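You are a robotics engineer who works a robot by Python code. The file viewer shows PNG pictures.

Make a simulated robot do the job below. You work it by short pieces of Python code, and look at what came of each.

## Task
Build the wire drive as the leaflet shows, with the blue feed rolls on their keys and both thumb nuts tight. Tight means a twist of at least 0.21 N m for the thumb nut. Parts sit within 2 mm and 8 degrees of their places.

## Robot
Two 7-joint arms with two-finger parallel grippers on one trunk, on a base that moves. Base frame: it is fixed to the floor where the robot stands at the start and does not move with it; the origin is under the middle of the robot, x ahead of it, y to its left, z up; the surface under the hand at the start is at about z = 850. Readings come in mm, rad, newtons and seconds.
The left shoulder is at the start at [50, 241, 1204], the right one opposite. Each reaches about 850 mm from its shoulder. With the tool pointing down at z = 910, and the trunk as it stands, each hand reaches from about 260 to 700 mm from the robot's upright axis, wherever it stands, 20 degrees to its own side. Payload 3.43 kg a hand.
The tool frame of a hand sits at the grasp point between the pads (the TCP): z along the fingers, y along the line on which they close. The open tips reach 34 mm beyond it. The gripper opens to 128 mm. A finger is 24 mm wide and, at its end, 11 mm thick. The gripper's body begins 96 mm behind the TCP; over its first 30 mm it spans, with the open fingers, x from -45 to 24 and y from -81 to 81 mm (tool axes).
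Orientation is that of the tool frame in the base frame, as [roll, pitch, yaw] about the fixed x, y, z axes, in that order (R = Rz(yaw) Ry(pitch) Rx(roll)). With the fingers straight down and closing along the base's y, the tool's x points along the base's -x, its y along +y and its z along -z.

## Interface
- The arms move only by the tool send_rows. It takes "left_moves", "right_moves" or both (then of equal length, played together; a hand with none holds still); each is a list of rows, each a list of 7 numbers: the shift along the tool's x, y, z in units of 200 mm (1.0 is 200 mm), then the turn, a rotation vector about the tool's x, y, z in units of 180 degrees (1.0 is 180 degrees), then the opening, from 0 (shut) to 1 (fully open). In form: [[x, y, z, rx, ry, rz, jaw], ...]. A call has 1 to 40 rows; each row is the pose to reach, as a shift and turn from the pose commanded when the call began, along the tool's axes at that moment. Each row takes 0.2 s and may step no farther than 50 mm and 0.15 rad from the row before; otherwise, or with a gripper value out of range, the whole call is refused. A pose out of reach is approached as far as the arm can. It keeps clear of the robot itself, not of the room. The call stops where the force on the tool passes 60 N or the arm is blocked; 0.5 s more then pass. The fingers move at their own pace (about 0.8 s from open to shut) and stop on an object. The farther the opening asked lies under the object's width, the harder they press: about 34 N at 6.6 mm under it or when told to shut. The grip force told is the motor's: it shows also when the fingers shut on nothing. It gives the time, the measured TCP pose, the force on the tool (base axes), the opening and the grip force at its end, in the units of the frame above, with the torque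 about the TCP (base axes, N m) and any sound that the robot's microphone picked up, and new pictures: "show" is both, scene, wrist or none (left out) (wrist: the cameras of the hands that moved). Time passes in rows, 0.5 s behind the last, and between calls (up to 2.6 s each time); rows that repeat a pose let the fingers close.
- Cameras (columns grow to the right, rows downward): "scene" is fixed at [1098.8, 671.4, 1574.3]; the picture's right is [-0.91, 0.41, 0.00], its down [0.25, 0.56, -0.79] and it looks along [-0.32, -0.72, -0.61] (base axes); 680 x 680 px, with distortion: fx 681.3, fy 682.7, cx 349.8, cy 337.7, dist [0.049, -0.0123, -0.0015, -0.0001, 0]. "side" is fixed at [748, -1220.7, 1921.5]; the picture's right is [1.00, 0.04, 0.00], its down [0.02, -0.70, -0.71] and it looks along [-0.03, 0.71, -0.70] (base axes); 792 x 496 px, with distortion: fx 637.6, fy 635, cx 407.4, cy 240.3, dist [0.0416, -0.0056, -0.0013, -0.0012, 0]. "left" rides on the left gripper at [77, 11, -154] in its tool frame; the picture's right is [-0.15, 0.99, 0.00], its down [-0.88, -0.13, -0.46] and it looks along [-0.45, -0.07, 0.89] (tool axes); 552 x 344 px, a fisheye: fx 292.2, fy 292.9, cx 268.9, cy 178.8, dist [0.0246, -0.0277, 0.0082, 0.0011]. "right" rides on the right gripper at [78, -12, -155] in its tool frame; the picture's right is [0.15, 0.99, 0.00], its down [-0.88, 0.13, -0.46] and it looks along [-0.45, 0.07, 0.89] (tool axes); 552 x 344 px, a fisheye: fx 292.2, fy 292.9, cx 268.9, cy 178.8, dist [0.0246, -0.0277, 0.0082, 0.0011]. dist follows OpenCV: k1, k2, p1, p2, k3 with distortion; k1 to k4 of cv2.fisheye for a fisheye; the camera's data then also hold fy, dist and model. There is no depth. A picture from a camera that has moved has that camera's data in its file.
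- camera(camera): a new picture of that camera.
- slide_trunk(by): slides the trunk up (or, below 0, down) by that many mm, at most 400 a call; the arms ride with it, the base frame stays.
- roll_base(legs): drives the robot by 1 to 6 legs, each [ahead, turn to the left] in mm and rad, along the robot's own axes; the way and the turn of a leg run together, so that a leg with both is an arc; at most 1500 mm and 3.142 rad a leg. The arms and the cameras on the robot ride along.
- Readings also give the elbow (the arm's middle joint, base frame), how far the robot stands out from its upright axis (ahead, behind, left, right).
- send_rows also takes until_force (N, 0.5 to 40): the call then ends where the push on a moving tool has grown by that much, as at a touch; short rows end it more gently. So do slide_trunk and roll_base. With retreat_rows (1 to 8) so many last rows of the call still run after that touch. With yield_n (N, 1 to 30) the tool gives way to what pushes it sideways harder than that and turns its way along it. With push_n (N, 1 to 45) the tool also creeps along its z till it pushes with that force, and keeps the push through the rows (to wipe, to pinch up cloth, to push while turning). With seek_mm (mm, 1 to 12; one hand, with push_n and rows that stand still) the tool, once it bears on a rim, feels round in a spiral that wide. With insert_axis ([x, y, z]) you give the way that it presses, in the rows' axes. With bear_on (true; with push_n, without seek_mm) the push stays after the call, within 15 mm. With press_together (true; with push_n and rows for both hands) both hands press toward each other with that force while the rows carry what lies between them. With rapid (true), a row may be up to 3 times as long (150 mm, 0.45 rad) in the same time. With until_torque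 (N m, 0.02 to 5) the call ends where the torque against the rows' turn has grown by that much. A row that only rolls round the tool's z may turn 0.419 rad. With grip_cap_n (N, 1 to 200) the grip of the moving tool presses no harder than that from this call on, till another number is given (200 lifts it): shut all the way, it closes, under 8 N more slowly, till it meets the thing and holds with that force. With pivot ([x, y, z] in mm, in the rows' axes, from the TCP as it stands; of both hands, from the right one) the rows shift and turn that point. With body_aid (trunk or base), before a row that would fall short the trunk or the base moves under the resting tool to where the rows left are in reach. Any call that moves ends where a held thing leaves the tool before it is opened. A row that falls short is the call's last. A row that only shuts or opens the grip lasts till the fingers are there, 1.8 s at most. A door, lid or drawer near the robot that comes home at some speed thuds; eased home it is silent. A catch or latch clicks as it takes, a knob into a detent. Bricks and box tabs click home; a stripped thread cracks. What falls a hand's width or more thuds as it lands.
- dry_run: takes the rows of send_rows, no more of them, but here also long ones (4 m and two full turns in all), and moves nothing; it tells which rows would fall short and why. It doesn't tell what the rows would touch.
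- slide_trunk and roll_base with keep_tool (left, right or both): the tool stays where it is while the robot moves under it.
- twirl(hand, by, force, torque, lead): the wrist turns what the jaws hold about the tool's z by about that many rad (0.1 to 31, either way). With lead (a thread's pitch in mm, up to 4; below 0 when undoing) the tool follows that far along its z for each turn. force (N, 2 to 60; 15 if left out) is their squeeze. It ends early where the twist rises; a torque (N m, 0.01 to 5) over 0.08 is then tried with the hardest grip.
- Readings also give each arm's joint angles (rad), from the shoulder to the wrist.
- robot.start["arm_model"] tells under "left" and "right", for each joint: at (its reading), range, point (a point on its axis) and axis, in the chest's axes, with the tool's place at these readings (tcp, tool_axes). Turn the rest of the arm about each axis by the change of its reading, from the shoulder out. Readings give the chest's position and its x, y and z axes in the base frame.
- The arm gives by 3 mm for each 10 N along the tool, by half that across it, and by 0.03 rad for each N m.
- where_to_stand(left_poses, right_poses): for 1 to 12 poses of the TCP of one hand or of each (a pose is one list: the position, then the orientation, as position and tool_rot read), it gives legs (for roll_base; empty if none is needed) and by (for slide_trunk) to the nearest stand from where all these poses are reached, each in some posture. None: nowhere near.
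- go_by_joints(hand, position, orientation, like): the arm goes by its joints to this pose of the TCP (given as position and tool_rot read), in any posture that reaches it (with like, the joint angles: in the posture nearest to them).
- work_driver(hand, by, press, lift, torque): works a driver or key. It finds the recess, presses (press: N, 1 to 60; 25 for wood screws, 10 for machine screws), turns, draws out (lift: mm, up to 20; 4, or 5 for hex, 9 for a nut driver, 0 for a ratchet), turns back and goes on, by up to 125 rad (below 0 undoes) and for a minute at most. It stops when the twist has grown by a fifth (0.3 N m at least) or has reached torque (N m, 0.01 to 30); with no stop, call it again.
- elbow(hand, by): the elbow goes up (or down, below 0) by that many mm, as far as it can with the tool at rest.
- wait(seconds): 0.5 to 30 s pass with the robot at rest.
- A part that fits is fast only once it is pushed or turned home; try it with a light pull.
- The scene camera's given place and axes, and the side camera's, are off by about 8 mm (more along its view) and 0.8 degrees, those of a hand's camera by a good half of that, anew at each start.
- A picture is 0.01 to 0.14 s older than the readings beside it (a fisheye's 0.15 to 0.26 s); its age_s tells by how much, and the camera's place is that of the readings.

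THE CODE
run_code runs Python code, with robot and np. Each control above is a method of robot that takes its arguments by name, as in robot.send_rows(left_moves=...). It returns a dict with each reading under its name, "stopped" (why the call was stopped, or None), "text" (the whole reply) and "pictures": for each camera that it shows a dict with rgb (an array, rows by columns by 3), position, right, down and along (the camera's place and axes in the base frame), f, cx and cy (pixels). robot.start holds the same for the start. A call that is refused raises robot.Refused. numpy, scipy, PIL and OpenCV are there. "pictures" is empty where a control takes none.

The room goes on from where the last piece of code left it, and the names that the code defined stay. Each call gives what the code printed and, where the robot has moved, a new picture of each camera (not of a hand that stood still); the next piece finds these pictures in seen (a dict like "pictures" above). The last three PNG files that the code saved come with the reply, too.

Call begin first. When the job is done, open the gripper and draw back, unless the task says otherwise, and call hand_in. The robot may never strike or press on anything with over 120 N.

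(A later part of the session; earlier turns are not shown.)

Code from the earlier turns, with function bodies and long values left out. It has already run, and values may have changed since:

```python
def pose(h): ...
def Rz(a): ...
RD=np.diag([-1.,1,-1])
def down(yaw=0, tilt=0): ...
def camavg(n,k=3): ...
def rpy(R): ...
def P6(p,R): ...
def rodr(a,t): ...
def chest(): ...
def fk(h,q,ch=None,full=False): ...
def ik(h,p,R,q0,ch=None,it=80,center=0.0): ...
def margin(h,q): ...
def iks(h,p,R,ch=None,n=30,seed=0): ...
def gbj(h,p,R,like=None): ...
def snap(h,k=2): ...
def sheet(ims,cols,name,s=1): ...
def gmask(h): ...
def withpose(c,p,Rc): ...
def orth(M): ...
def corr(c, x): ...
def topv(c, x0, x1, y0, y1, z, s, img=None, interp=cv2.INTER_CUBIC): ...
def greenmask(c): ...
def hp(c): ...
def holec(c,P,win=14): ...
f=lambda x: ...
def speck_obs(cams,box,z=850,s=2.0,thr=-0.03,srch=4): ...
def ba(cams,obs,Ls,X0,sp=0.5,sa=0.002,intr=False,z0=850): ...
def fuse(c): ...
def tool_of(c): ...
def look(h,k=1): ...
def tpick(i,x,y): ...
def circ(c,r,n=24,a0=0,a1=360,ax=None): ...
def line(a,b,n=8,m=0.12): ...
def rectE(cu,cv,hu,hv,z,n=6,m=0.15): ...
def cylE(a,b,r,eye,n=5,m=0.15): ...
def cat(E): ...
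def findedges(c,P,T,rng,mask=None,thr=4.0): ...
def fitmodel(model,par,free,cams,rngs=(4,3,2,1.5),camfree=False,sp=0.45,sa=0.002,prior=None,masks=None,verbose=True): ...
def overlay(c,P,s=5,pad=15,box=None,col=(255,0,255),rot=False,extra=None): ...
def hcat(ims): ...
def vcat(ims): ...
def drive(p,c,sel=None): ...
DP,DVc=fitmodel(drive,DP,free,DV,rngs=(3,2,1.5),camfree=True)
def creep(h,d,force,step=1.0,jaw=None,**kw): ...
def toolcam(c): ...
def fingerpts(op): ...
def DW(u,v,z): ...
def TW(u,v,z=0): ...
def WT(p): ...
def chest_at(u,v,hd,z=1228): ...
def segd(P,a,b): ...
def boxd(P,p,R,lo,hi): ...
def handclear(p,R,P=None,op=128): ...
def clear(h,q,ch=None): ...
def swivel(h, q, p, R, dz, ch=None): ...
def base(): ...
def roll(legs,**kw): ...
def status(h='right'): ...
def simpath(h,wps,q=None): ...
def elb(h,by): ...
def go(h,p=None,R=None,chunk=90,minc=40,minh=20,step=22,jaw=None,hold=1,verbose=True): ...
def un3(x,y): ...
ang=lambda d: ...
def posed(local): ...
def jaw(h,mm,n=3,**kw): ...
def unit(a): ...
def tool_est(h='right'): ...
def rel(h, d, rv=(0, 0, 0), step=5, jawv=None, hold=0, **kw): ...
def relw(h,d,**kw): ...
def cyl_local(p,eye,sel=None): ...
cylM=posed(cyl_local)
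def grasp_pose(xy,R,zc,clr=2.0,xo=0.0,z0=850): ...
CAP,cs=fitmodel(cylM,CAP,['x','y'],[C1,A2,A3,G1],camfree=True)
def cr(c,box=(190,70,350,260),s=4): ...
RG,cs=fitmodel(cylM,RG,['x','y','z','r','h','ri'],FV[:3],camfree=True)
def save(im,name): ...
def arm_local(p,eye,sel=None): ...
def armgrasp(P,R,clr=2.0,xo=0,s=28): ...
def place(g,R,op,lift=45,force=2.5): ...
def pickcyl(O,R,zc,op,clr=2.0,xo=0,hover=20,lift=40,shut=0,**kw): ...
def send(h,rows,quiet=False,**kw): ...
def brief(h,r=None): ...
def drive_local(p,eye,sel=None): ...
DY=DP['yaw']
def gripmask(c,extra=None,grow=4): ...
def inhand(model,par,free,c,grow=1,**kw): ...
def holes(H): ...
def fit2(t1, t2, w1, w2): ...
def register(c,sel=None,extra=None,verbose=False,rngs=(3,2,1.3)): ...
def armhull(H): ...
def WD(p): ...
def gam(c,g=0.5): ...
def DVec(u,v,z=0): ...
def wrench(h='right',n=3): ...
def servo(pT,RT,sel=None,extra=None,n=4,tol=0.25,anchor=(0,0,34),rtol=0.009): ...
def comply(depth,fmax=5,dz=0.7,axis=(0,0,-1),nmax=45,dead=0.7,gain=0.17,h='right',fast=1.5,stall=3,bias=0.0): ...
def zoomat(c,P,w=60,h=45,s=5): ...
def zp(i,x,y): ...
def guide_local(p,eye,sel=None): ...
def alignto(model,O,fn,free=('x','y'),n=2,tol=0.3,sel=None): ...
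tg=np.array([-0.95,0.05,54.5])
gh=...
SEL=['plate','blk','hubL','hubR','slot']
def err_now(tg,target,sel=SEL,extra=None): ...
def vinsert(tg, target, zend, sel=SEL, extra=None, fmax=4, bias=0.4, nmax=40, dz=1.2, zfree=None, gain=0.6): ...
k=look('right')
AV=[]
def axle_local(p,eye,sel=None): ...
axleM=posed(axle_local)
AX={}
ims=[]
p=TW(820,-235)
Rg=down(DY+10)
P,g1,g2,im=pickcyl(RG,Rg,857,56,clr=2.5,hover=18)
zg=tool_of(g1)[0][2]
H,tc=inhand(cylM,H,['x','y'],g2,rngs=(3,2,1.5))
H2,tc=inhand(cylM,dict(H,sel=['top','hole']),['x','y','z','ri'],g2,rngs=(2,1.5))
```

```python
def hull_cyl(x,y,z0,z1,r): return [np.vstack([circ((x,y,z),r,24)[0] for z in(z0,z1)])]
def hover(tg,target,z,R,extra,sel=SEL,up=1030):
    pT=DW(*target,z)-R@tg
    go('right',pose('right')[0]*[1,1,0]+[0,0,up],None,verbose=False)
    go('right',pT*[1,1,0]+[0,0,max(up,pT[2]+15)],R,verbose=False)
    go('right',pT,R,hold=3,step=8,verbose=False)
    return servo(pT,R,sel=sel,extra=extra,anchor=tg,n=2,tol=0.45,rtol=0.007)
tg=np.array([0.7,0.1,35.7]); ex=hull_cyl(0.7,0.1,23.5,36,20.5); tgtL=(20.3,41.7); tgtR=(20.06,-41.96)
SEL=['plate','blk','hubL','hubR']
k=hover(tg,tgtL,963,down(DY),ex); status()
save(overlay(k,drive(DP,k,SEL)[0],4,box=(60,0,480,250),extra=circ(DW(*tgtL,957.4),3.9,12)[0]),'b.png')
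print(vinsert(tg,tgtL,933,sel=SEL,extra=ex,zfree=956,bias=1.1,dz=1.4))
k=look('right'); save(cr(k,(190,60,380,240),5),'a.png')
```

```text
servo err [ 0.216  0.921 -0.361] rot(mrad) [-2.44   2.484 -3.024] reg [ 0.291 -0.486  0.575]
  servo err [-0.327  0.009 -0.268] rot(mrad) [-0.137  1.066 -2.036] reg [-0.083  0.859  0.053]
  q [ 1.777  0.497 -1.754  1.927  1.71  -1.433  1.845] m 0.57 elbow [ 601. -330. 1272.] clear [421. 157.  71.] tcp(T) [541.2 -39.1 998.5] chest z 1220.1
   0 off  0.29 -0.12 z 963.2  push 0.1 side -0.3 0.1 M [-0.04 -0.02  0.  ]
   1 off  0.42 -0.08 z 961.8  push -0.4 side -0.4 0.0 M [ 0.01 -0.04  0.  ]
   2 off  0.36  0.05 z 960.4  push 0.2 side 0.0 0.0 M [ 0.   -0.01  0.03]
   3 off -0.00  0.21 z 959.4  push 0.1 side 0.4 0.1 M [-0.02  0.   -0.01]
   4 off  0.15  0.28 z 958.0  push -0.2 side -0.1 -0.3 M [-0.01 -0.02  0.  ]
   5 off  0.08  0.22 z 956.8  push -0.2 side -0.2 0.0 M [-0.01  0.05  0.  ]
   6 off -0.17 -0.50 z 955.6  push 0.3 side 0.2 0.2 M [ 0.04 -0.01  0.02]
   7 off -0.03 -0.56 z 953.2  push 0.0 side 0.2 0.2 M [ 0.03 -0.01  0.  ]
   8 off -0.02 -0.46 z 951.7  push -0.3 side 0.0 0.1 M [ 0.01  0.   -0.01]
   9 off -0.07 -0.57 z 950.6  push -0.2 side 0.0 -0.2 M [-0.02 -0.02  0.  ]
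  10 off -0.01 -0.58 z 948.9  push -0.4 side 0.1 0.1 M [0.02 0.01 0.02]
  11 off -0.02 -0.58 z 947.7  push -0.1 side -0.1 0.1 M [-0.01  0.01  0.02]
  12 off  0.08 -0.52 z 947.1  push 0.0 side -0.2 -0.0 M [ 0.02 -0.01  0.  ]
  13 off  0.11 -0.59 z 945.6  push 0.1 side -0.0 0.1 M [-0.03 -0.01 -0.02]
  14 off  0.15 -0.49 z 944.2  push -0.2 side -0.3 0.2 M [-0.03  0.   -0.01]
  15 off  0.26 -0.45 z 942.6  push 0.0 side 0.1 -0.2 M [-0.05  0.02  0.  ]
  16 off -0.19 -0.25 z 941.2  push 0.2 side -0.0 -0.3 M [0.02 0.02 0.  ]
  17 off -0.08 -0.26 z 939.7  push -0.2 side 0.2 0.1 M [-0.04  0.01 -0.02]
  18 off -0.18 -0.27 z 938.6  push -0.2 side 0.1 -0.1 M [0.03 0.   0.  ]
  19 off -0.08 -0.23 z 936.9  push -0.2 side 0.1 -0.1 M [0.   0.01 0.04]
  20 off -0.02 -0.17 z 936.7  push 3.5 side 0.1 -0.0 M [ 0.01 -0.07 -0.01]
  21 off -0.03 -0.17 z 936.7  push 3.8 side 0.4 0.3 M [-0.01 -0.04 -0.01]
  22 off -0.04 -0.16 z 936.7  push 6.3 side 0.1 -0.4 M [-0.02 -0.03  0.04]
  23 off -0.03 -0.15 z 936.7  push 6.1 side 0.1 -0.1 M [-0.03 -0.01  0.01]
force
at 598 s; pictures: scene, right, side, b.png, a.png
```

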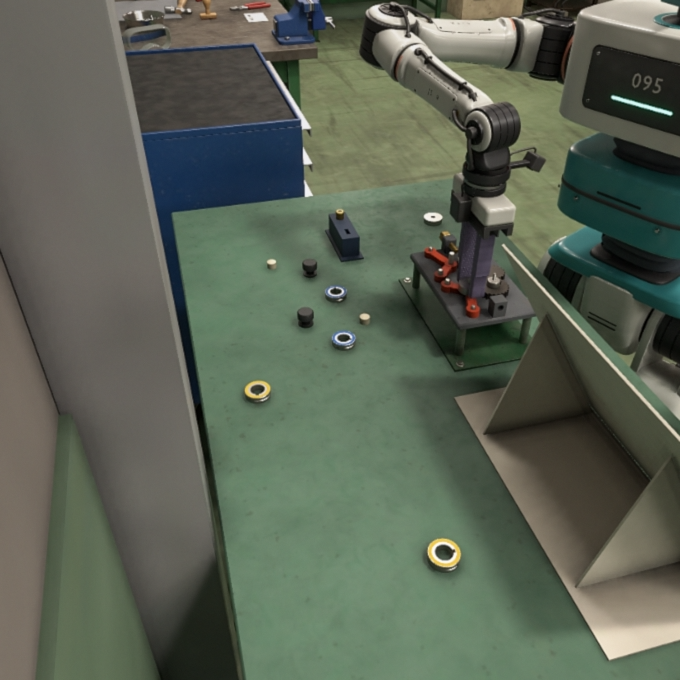

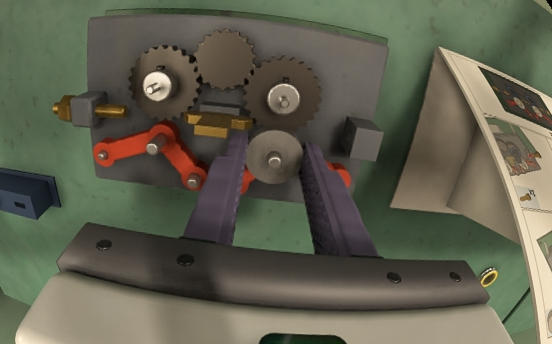

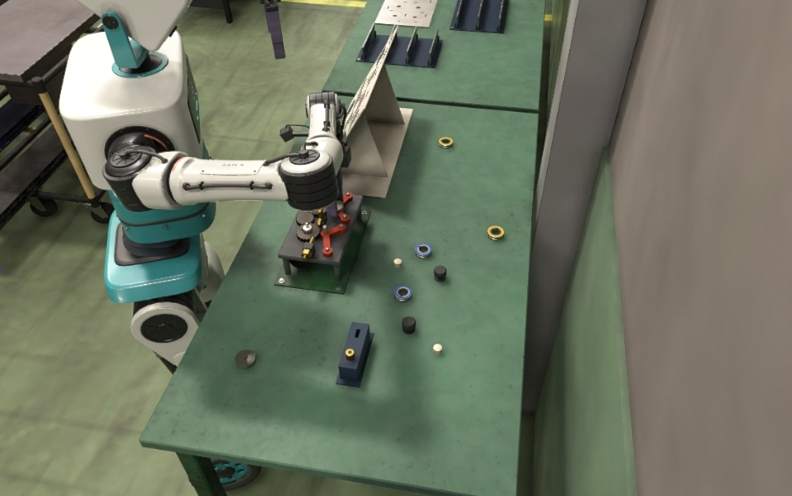

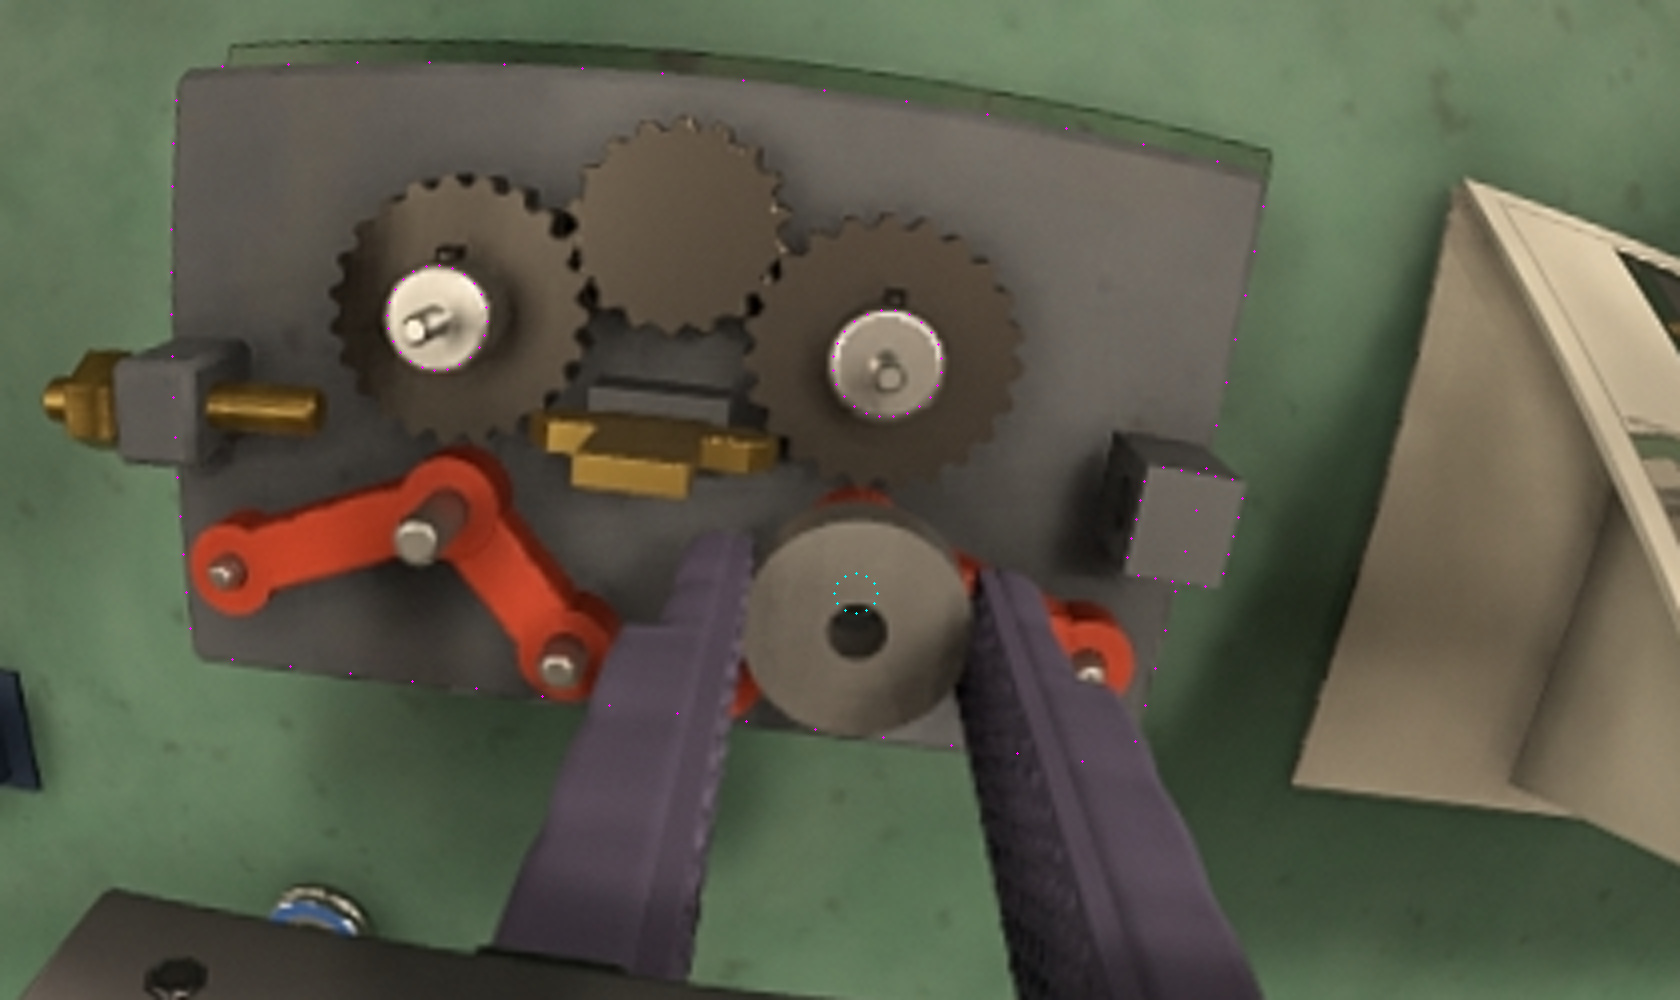

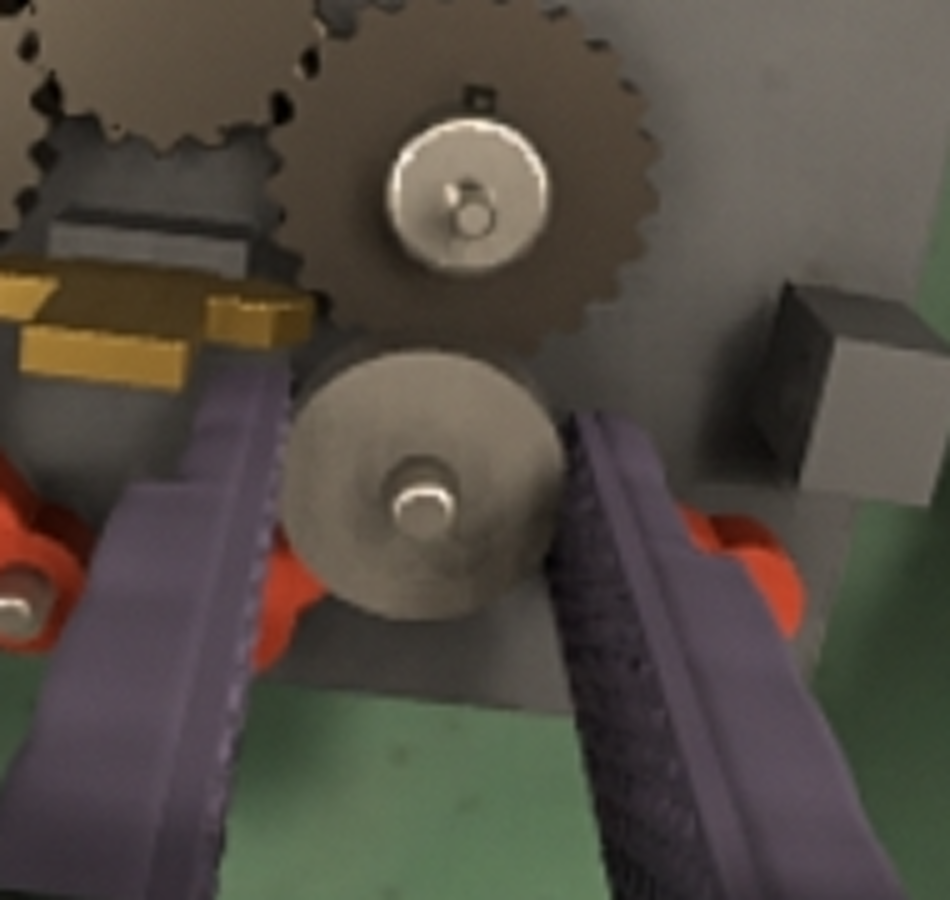

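```python
def release(op,lift=45,relief=1.2):
    relw('right',(0,0,relief),step=1,hold=2,quiet=True)
    jaw('right',op,4,quiet=True)
    r=relw('right',(0,0,lift),step=4,until_force=5,quiet=True); assert not r['stopped']
release(46,55)
go('right',TW(620,-300,1020),down(DY-10),verbose=False)
RW=dict(RG,x=387.5,y=-484.7)
Rg=down(DY-32,-22)
print(simpath('right',[(TW(560,-440,980),Rg),(grasp_pose((387.5,-484.7),Rg,858)+[0,0,60],Rg),(grasp_pose((387.5,-484.7),Rg,858),Rg)]))
go('right',TW(560,-440,980),Rg)
P,g1,g2,im=pickcyl(RW,Rg,858,58,clr=1.8,xo=-3)
status()
c2=place(grasp_pose(TW(575,-490)[:2],Rg,858,1.8,-3),Rg,56)
save(hcat([im,cr(c2,s=3)]),'a.png')
```

```text
(array([ 1.709,  2.063, -2.095,  2.221,  1.629, -1.444,  1.141]), array([490., 413., 353.]), np.float64(0.22804101816920852), np.float64(1.105525741493369e-05))
right p [ 491.8 -513.4  979. ] z [-0.287  0.244 -0.926] yaw -40.2 F [0.5, -1.3, 0.7] M [0.02, 0.02, -0.04] open 46.4 gf 0.1 
  q [ 1.752  1.831 -1.78   1.955  1.866 -1.719  1.148] m 0.29 elbow [ 369. -631. 1204.] clear [490. 563. 477.] tcp(T) [ 559.3 -438.9  979. ] chest z 1218.6
x=387.55(0.13) y=-485.02(0.14) | n 31 med|r| 0.18
corr [  0.493   0.869 -19.002]
right p [ 394.5 -491.1  886.6] z [-0.286  0.24  -0.928] yaw -39.9 F [0.15, 0.11, -0.22] M [0.02, -0.01, 0.02] open 38.0 gf 34.1 
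right p [ 394.4 -490.6  928. ] z [-0.286  0.24  -0.928] yaw -39.9 F [-0.28, 0.12, -0.81] M [0.0, -0.02, 0.0] open 38.0 gf 34.0 
  q [ 1.672  2.107 -1.883  2.292  1.738 -1.58   1.178] m 0.22 elbow [ 283. -639. 1190.] clear [487. 550. 461.] tcp(T) [ 459.6 -430.1  928. ] chest z 1211.2
right p [ 507.4 -570.6  889. ] z [-0.285  0.239 -0.928] yaw -40.1 F [0.5, 0.0, 0.4] M [0.03, 0.02, 0.03] open 38.0 gf 33.8 STOP: stopped in row 12 (right hand): the force on the tool changed by as much as was asked
at 625 s; pictures: scene, right, side, a.png
```

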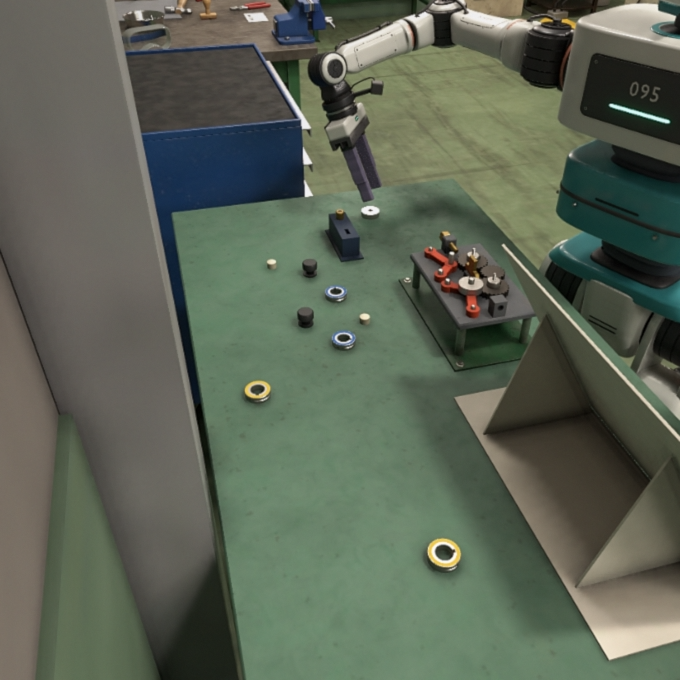

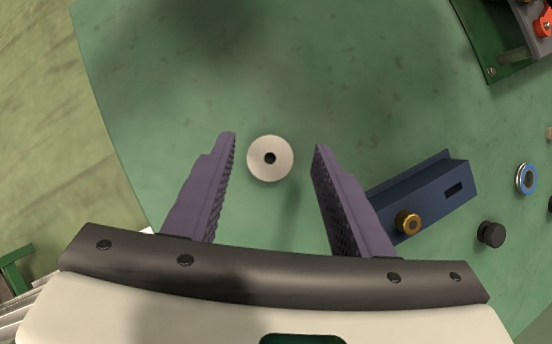

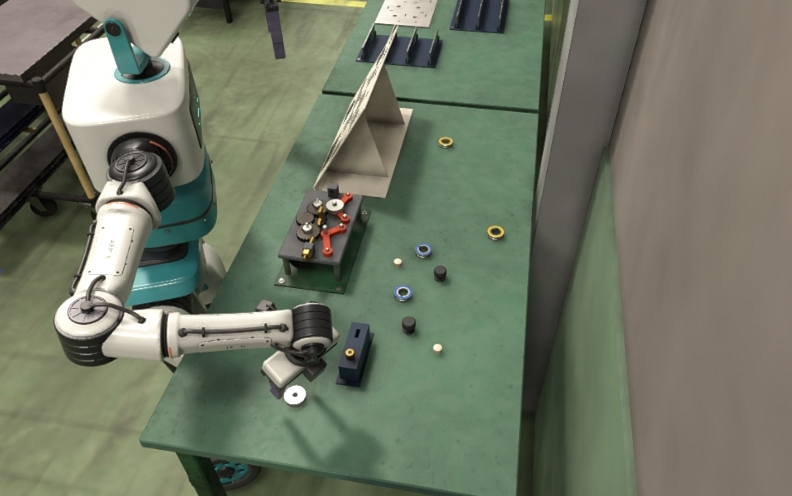

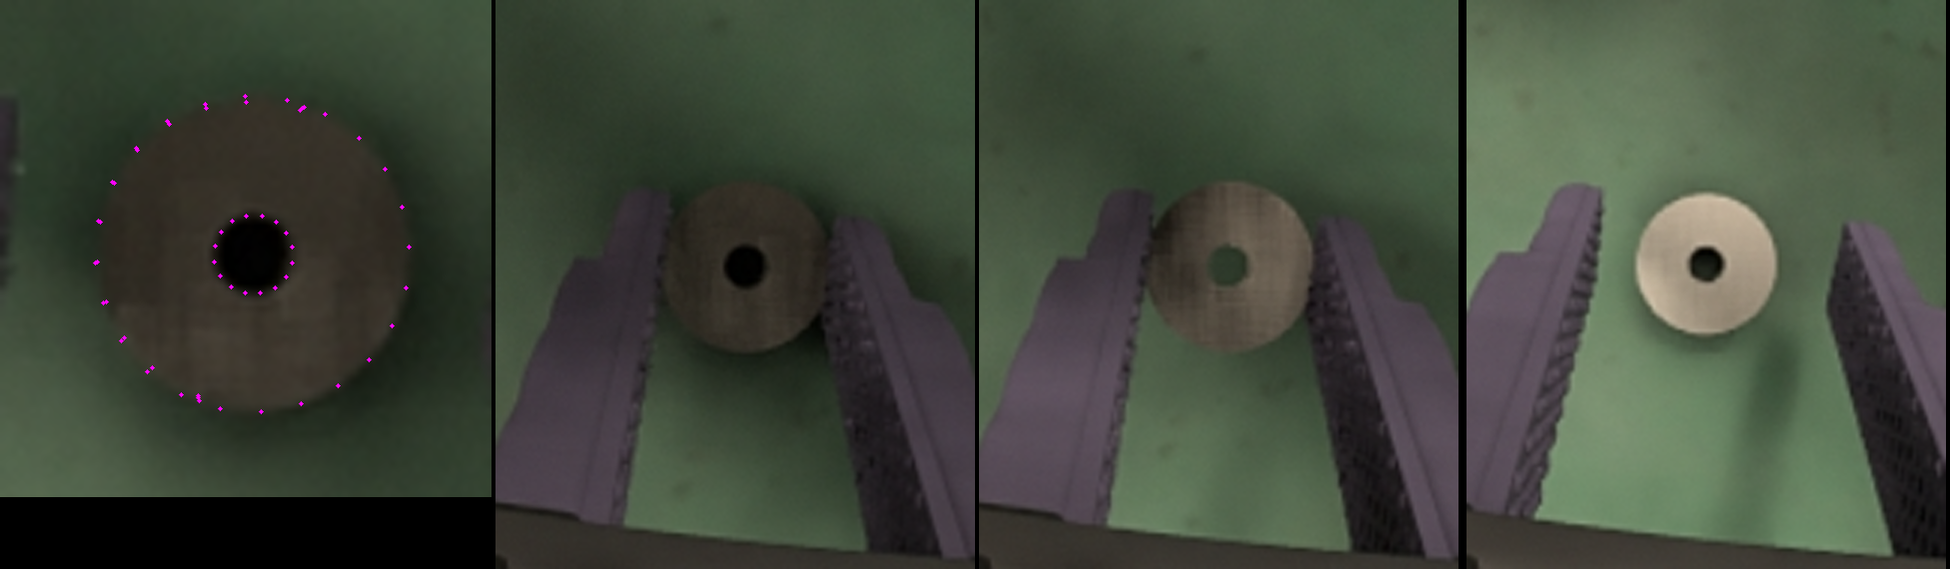

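```python
p=TW(575,-490); RW.update(x=p[0],y=p[1])
P,g1,g2,im=pickcyl(RW,down(DY-20),857,56,clr=2.8,hover=18)
zg=tool_of(g1)[0][2]; print(zg); status()
H=dict(RG,R0=RD,x=0,y=0,z=zg-862+0.4,yaw=0)
H,tc=inhand(cylM,H,['x','y'],g2,rngs=(3,2,1.5))
save(hcat([im,overlay(gam(tc,.7),cylM(H,tc)[0],6)]),'b.png')
tg=np.array([H['x'],H['y'],zg-850]); ex=hull_cyl(H['x'],H['y'],H['z'],H['z']+12,20.5)
k=hover(tg,tgtR,963,down(DY),ex); status()
print(vinsert(tg,tgtR,933,sel=SEL,extra=ex,zfree=956,bias=1.1,dz=1.4))
k=look('right'); save(cr(k,(190,60,380,240),4),'a.png')
```

```text
x=500.35(0.09) y=-565.63(0.09) | n 55 med|r| 0.15
corr [  0.066   1.002 -17.052]
right p [ 501.  -565.3  886.8] z [-0.004  0.004 -1.   ] yaw -28.2 F [0.0, 0.12, -0.09] M [-0.01, 0.01, -0.01] open 39.3 gf 33.8 
right p [ 500.9 -566.1  928.9] z [-0.004  0.004 -1.   ] yaw -28.2 F [-0.15, -0.21, -0.76] M [-0.05, -0.03, 0.01] open 39.3 gf 33.8 
886.1776872748142
  q [ 1.628  2.004 -1.756  2.147  1.484 -1.473  0.939] m 0.37 elbow [ 318. -638. 1194.] clear [485. 562. 521.] tcp(T) [ 575.7 -489.8  928.9] chest z 1204.6
x=0.17(0.12) y=0.16(0.14) | n 36 med|r| 0.21
  servo err [ 0.467 -0.759  0.469] rot(mrad) [ 3.29  -3.709  5.408] reg [-0.332  0.371  0.439]
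  servo err [-0.475 -0.192  0.205] rot(mrad) [ 3.379 -3.03   4.978] reg [ 0.414  0.174 -0.142]
  servo err [-0.495 -0.273  0.043] rot(mrad) [ 3.699 -2.582  5.359] reg [ 0.457  0.23  -0.052]
  q [ 1.646  0.794 -1.559  2.161  1.655 -1.595  1.801] m 0.35 elbow [ 592. -418. 1227.] clear [471. 227. 156.] tcp(T) [ 540.9 -123.   999.7] chest z 1208.6
   0 off  0.39  0.37 z 962.8  push 0.1 side 0.2 0.1 M [-0.01 -0.01  0.  ]
   1 off  0.32 -0.14 z 962.3  push 0.1 side 0.0 0.2 M [-0.03  0.01 -0.01]
   2 off  0.41  0.04 z 960.2  push -0.0 side 0.1 -0.2 M [ 0.01 -0.03  0.03]
   3 off -0.60  0.16 z 959.2  push -0.0 side 0.3 0.4 M [ 0.04 -0.03  0.03]
   4 off  0.39 -0.09 z 957.9  push -0.2 side -0.0 -0.2 M [ 0.03 -0.01 -0.02]
   5 off -0.34  0.23 z 956.3  push -0.1 side 0.1 0.2 M [-0.01 -0.03  0.  ]
   6 off -0.36  0.11 z 955.0  push 0.1 side 0.1 -0.3 M [-0.02  0.    0.  ]
   7 off -0.30  0.12 z 953.4  push -0.0 side -0.0 -0.1 M [ 0.01 -0.03  0.  ]
   8 off -0.24  0.06 z 952.0  push -0.2 side 0.1 -0.2 M [-0.02  0.03 -0.01]
   9 off  0.34 -0.47 z 950.1  push 0.5 side -0.2 0.6 M [0.03 0.01 0.01]
  10 off  0.34 -0.45 z 948.7  push -0.0 side -0.5 -0.0 M [0.01 0.03 0.01]
  11 off  0.30 -0.35 z 947.4  push -0.4 side -0.0 0.1 M [-0.02  0.01 -0.03]
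  12 off  0.41 -0.42 z 946.8  push -0.1 side -0.3 0.2 M [ 0.02 -0.01  0.01]
  13 off  0.40 -0.38 z 945.4  push 0.0 side 0.2 -0.0 M [0.03 0.   0.  ]
  14 off  0.52 -0.29 z 943.7  push -0.0 side 0.2 0.1 M [0.01 0.   0.02]
  15 off  0.49 -0.39 z 942.0  push 0.0 side -0.4 0.4 M [-0.02 -0.01  0.03]
  16 off  0.06 -0.21 z 941.2  push 0.1 side -0.1 0.0 M [0.01 0.01 0.  ]
  17 off  0.19 -0.34 z 939.9  push 0.0 side 0.2 -0.0 M [ 0.01  0.01 -0.01]
  18 off  0.20 -0.26 z 937.9  push -0.2 side -0.1 -0.3 M [-0.01 -0.02 -0.02]
  19 off  0.18 -0.34 z 936.7  push 0.8 side -0.1 0.0 M [0.   0.01 0.02]
  20 off  0.13 -0.67 z 936.7  push 3.6 side 0.5 1.3 M [0. 0. 0.]
  21 off  0.12 -0.63 z 936.7  push 6.4 side 0.7 -0.3 M [0.   0.04 0.01]
  22 off  0.12 -0.63 z 936.7  push 6.3 side 0.4 -0.1 M [0.02 0.07 0.01]
  23 off  0.11 -0.62 z 936.7  push 6.4 side 0.3 -0.1 M [0.   0.05 0.02]
force
at 668 s; pictures: scene, right, side, b.png, a.png
```

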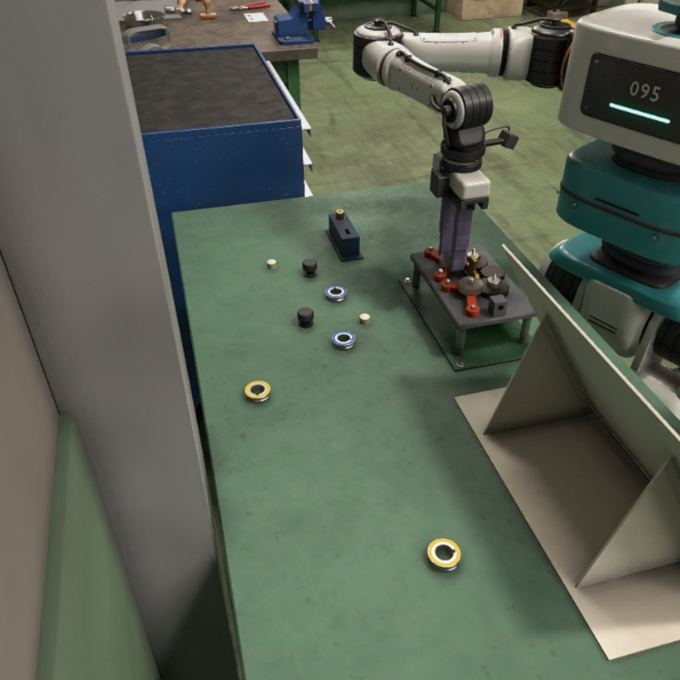

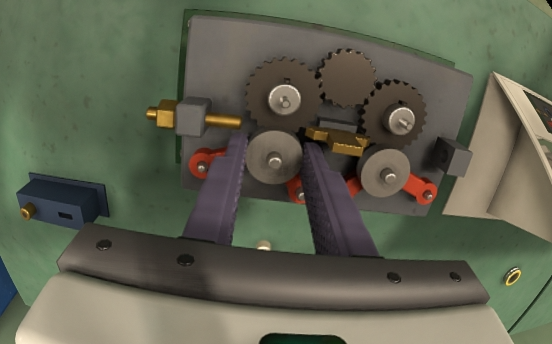

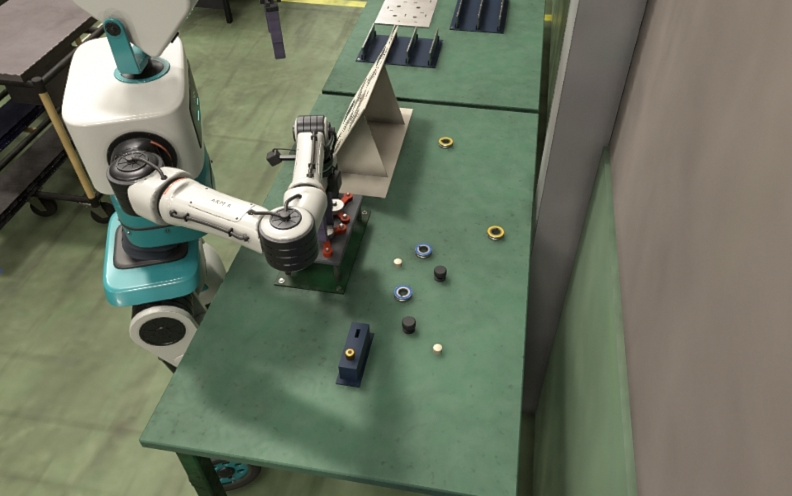

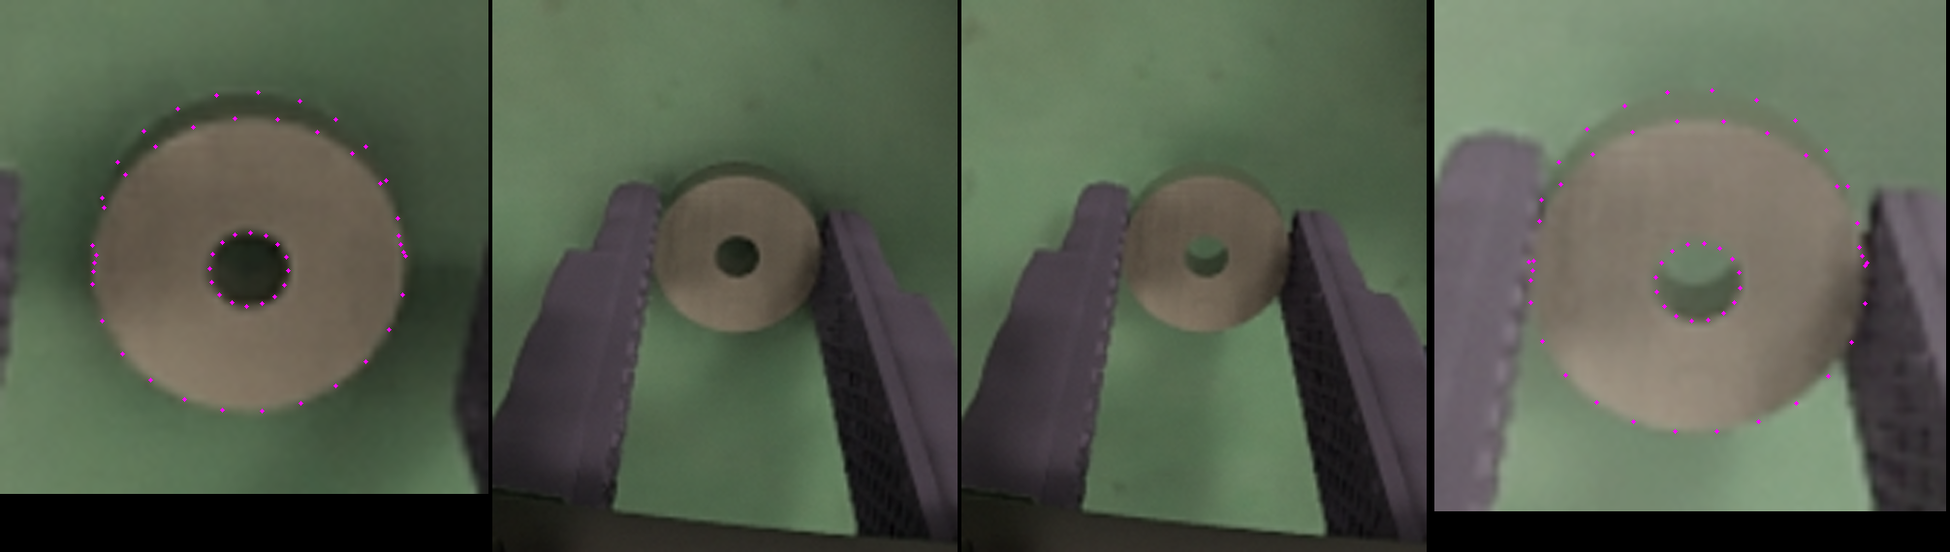

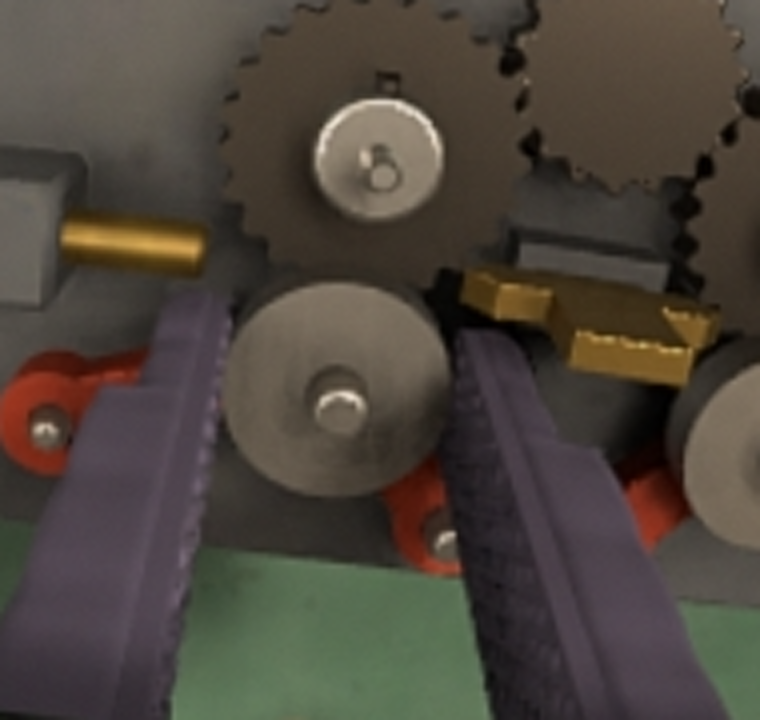

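```python
release(46,55)
AV=[]
for u,v,z,yw,tl in[(95,-30,1020,0,0),(95,50,1020,10,0),(20,0,1020,90,0),(10,0,1015,10,25)]:
    go('right',DW(u,v,z),down(DY+yw,tl),jaw=1.0,hold=3,verbose=False); AV.append(register(look('right'),SEL))
go('right',DW(100,-30,1020),down(DY+20,0),verbose=False)
def pintop_local(p,eye,sel=None): return cat([circ((0,0,0),p['rt'],16)])
pintopM=posed(pintop_local); ims=[]; TG={}
for s,t in((1,tgtL),(-1,tgtR)):
    p=DW(*t,958); A=dict(x=p[0],y=p[1],z=957.5,yaw=0,rt=4.2)
    A,_=fitmodel(pintopM,A,['x','y','z','rt'],AV,rngs=(2.5,2,1.5))
    B=dict(x=p[0],y=p[1],z=948.5,yaw=0,r=20,h=12,ri=5,sel=['top']); B,_=fitmodel(cylM,B,['x','y','z','r'],AV,rngs=(2.5,2,1.5))
    print(WD([A['x'],A['y'],A['z']]),WD([B['x'],B['y'],B['z']])); TG[s]=WD([A['x'],A['y'],A['z']])
    ims.append(hcat([overlay(c,np.vstack([pintopM(A,c)[0],cylM(B,c)[0]]),6,pad=4) for c in AV]))
save(vcat(ims),'a.png')
p=TW(700,-110); CAP.update(x=p[0],y=p[1])
P,g1,g2,im=pickcyl(CAP,down(DY+20),857,34,clr=2.5,hover=18)
zg=tool_of(g1)[0][2]; print(zg)
H=dict(CAP,R0=RD,x=0,y=0,z=zg-862+0.3,yaw=0)
H,tc=inhand(cylM,H,['x','y'],g2,rngs=(3,2,1.5))
save(hcat([im,overlay(gam(tc,.8),cylM(H,tc)[0],8)]),'b.png')
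```

```text
x=529.64(0.11) y=-114.65(0.14) z=955.58(0.31) rt=4.40(0.08) | n 58 med|r| 0.23
x=529.28(0.08) y=-115.00(0.10) z=947.57(0.23) r=20.04(0.05) | n 92 med|r| 0.10
[ 20.768  42.077 955.577] [ 20.461  41.681 947.573]
x=516.77(0.10) y=-198.18(0.12) z=956.31(0.28) rt=4.20(0.07) | n 61 med|r| 0.27
x=517.43(0.09) y=-198.50(0.07) z=947.49(0.21) r=20.08(0.05) | n 84 med|r| 0.14
[ 19.802 -42.428 956.311] [ 20.505 -42.655 947.489]
x=677.19(0.10) y=-208.57(0.10) | n 39 med|r| 0.09
corr [ -0.495  -0.122 -18.319]
right p [ 678.  -208.4  887.3] z [ 0.005  0.003 -1.   ] yaw 11.7 F [0.06, -0.12, -0.1] M [-0.02, -0.01, 0.02] open 16.9 gf 33.7 
right p [ 677.3 -207.6  927.2] z [ 0.005  0.003 -1.   ] yaw 11.7 F [0.06, -0.02, 0.16] M [0.01, 0.0, -0.01] open 16.9 gf 34.2 
885.7709431331986
x=-0.29(0.13) y=0.15(0.34) | n 16 med|r| 0.12
at 692 s; pictures: scene, right, side, a.png, b.png
```

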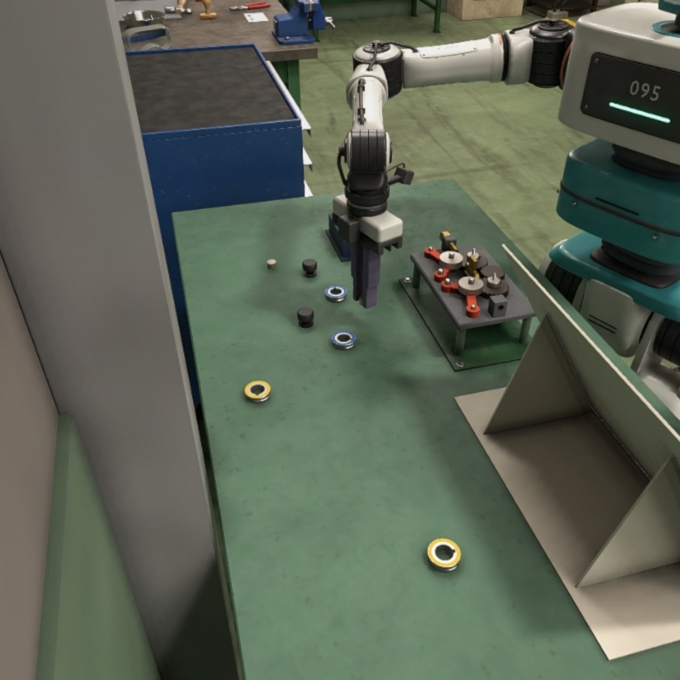

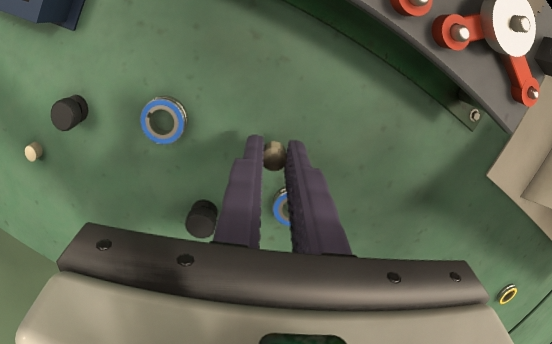

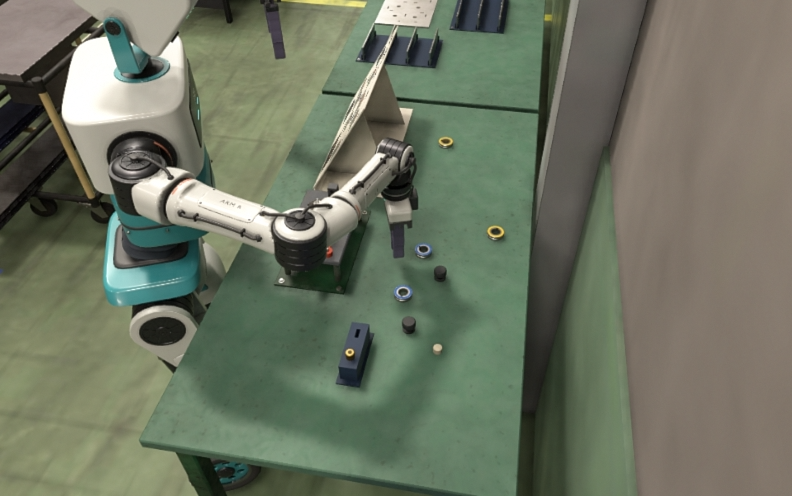

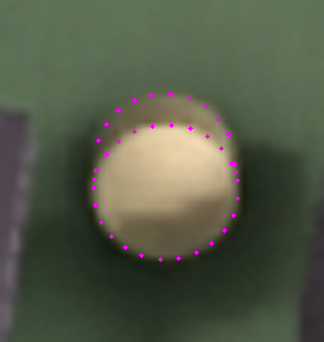

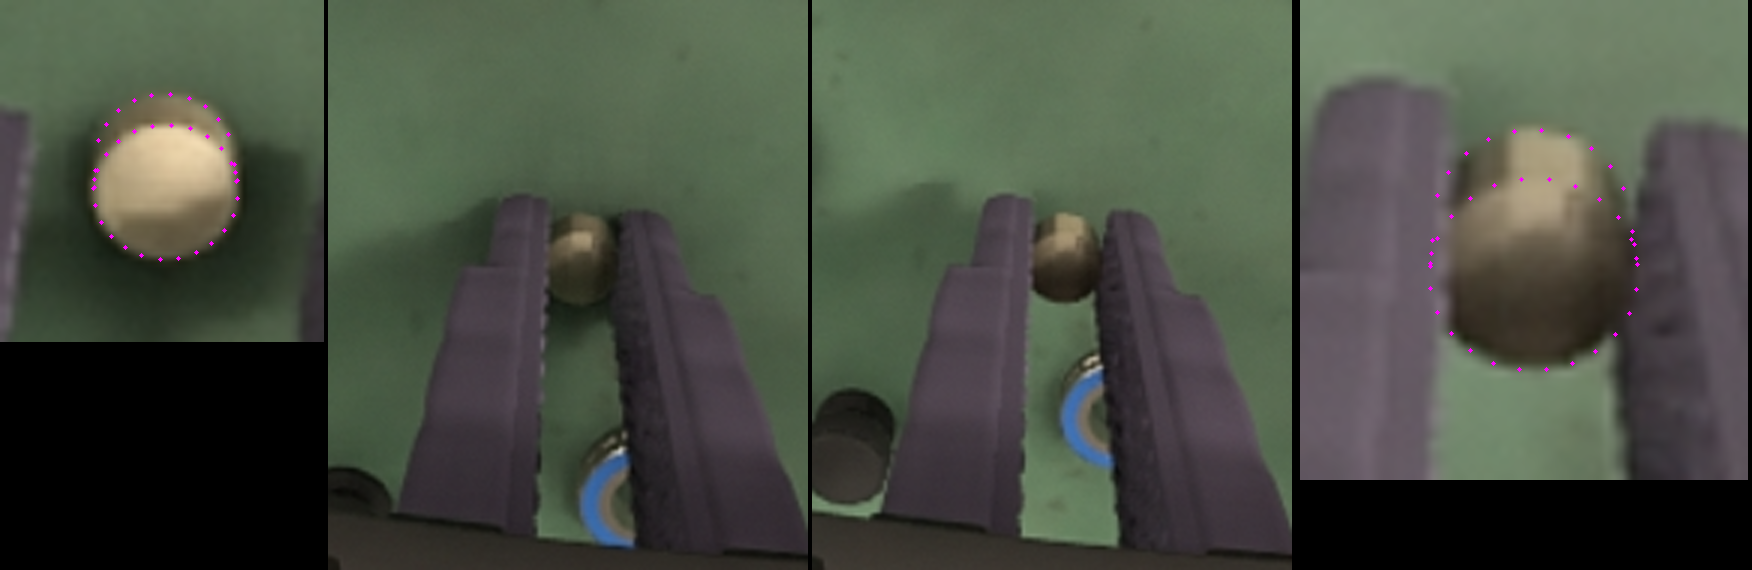

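```python
tgtL=(20.5,41.9); tgtR=(20.05,-42.35)
tg=np.array([H['x'],H['y'],36.2]); ex=hull_cyl(H['x'],H['y'],24,36,9.5)
k=hover(tg,tgtL,962,down(DY),ex)
print(vinsert(tg,tgtL,945,sel=SEL,extra=ex,zfree=956,bias=0,dz=1.2))
k=look('right'); save(cr(k,(190,60,380,240),4),'a.png')
```

```text
servo err [0.103 0.044 0.05 ] rot(mrad) [-1.772  4.675 -0.249] reg [-0.402 -0.816 -0.397]
   0 off  0.02 -0.06 z 962.3  push -0.1 side 0.3 -0.0 M [-0.03 -0.03 -0.01]
   1 off -0.05 -0.24 z 961.3  push -0.2 side -0.0 -0.1 M [ 0.03 -0.01  0.03]
   2 off -0.01 -0.18 z 960.1  push 0.1 side 0.0 0.0 M [ 0.01 -0.03  0.  ]
   3 off -0.03 -0.19 z 959.2  push 0.1 side 0.2 0.1 M [-0.01  0.   -0.01]
   4 off  0.14  0.71 z 958.2  push -0.2 side -0.3 -0.1 M [-0.01  0.   -0.02]
   5 off -0.14 -0.15 z 956.7  push -0.2 side 0.1 0.1 M [ 0.   -0.01 -0.02]
   6 off  0.02  0.47 z 955.8  push 0.0 side -0.3 -0.5 M [0.   0.02 0.01]
   7 off  0.03  0.65 z 954.5  push -0.0 side -0.2 -0.1 M [-0.04 -0.01  0.01]
   8 off  0.05  0.53 z 953.0  push -0.0 side -0.3 -0.1 M [-0.04 -0.01 -0.01]
   9 off  0.02  0.50 z 952.0  push 0.2 side 0.1 -0.0 M [0.   0.02 0.03]
  10 off -0.00  0.52 z 950.6  push 0.2 side -0.4 0.1 M [ 0.   -0.02  0.02]
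  11 off  0.00  0.48 z 949.5  push 0.2 side 0.2 -0.1 M [-0.01  0.01 -0.01]
  extra {'heard': 'snap'}
  12 off -0.25  0.32 z 949.4  push 2.5 side -0.6 -0.8 M [ 0.02  0.04 -0.01]
  13 off -0.25  0.32 z 949.4  push 4.8 side -0.3 -0.9 M [-0.01 -0.01  0.02]
  14 off -0.26  0.33 z 949.4  push 4.7 side -0.2 -1.1 M [-0.01 -0.03  0.  ]
  15 off -0.25  0.33 z 949.4  push 4.6 side -0.3 -0.7 M [-0.03  0.01  0.  ]
  16 off -0.25  0.33 z 949.4  push 4.7 side -0.2 -0.5 M [-0.05 -0.02 -0.01]
force
at 715 s; pictures: scene, right, side, a.png
```

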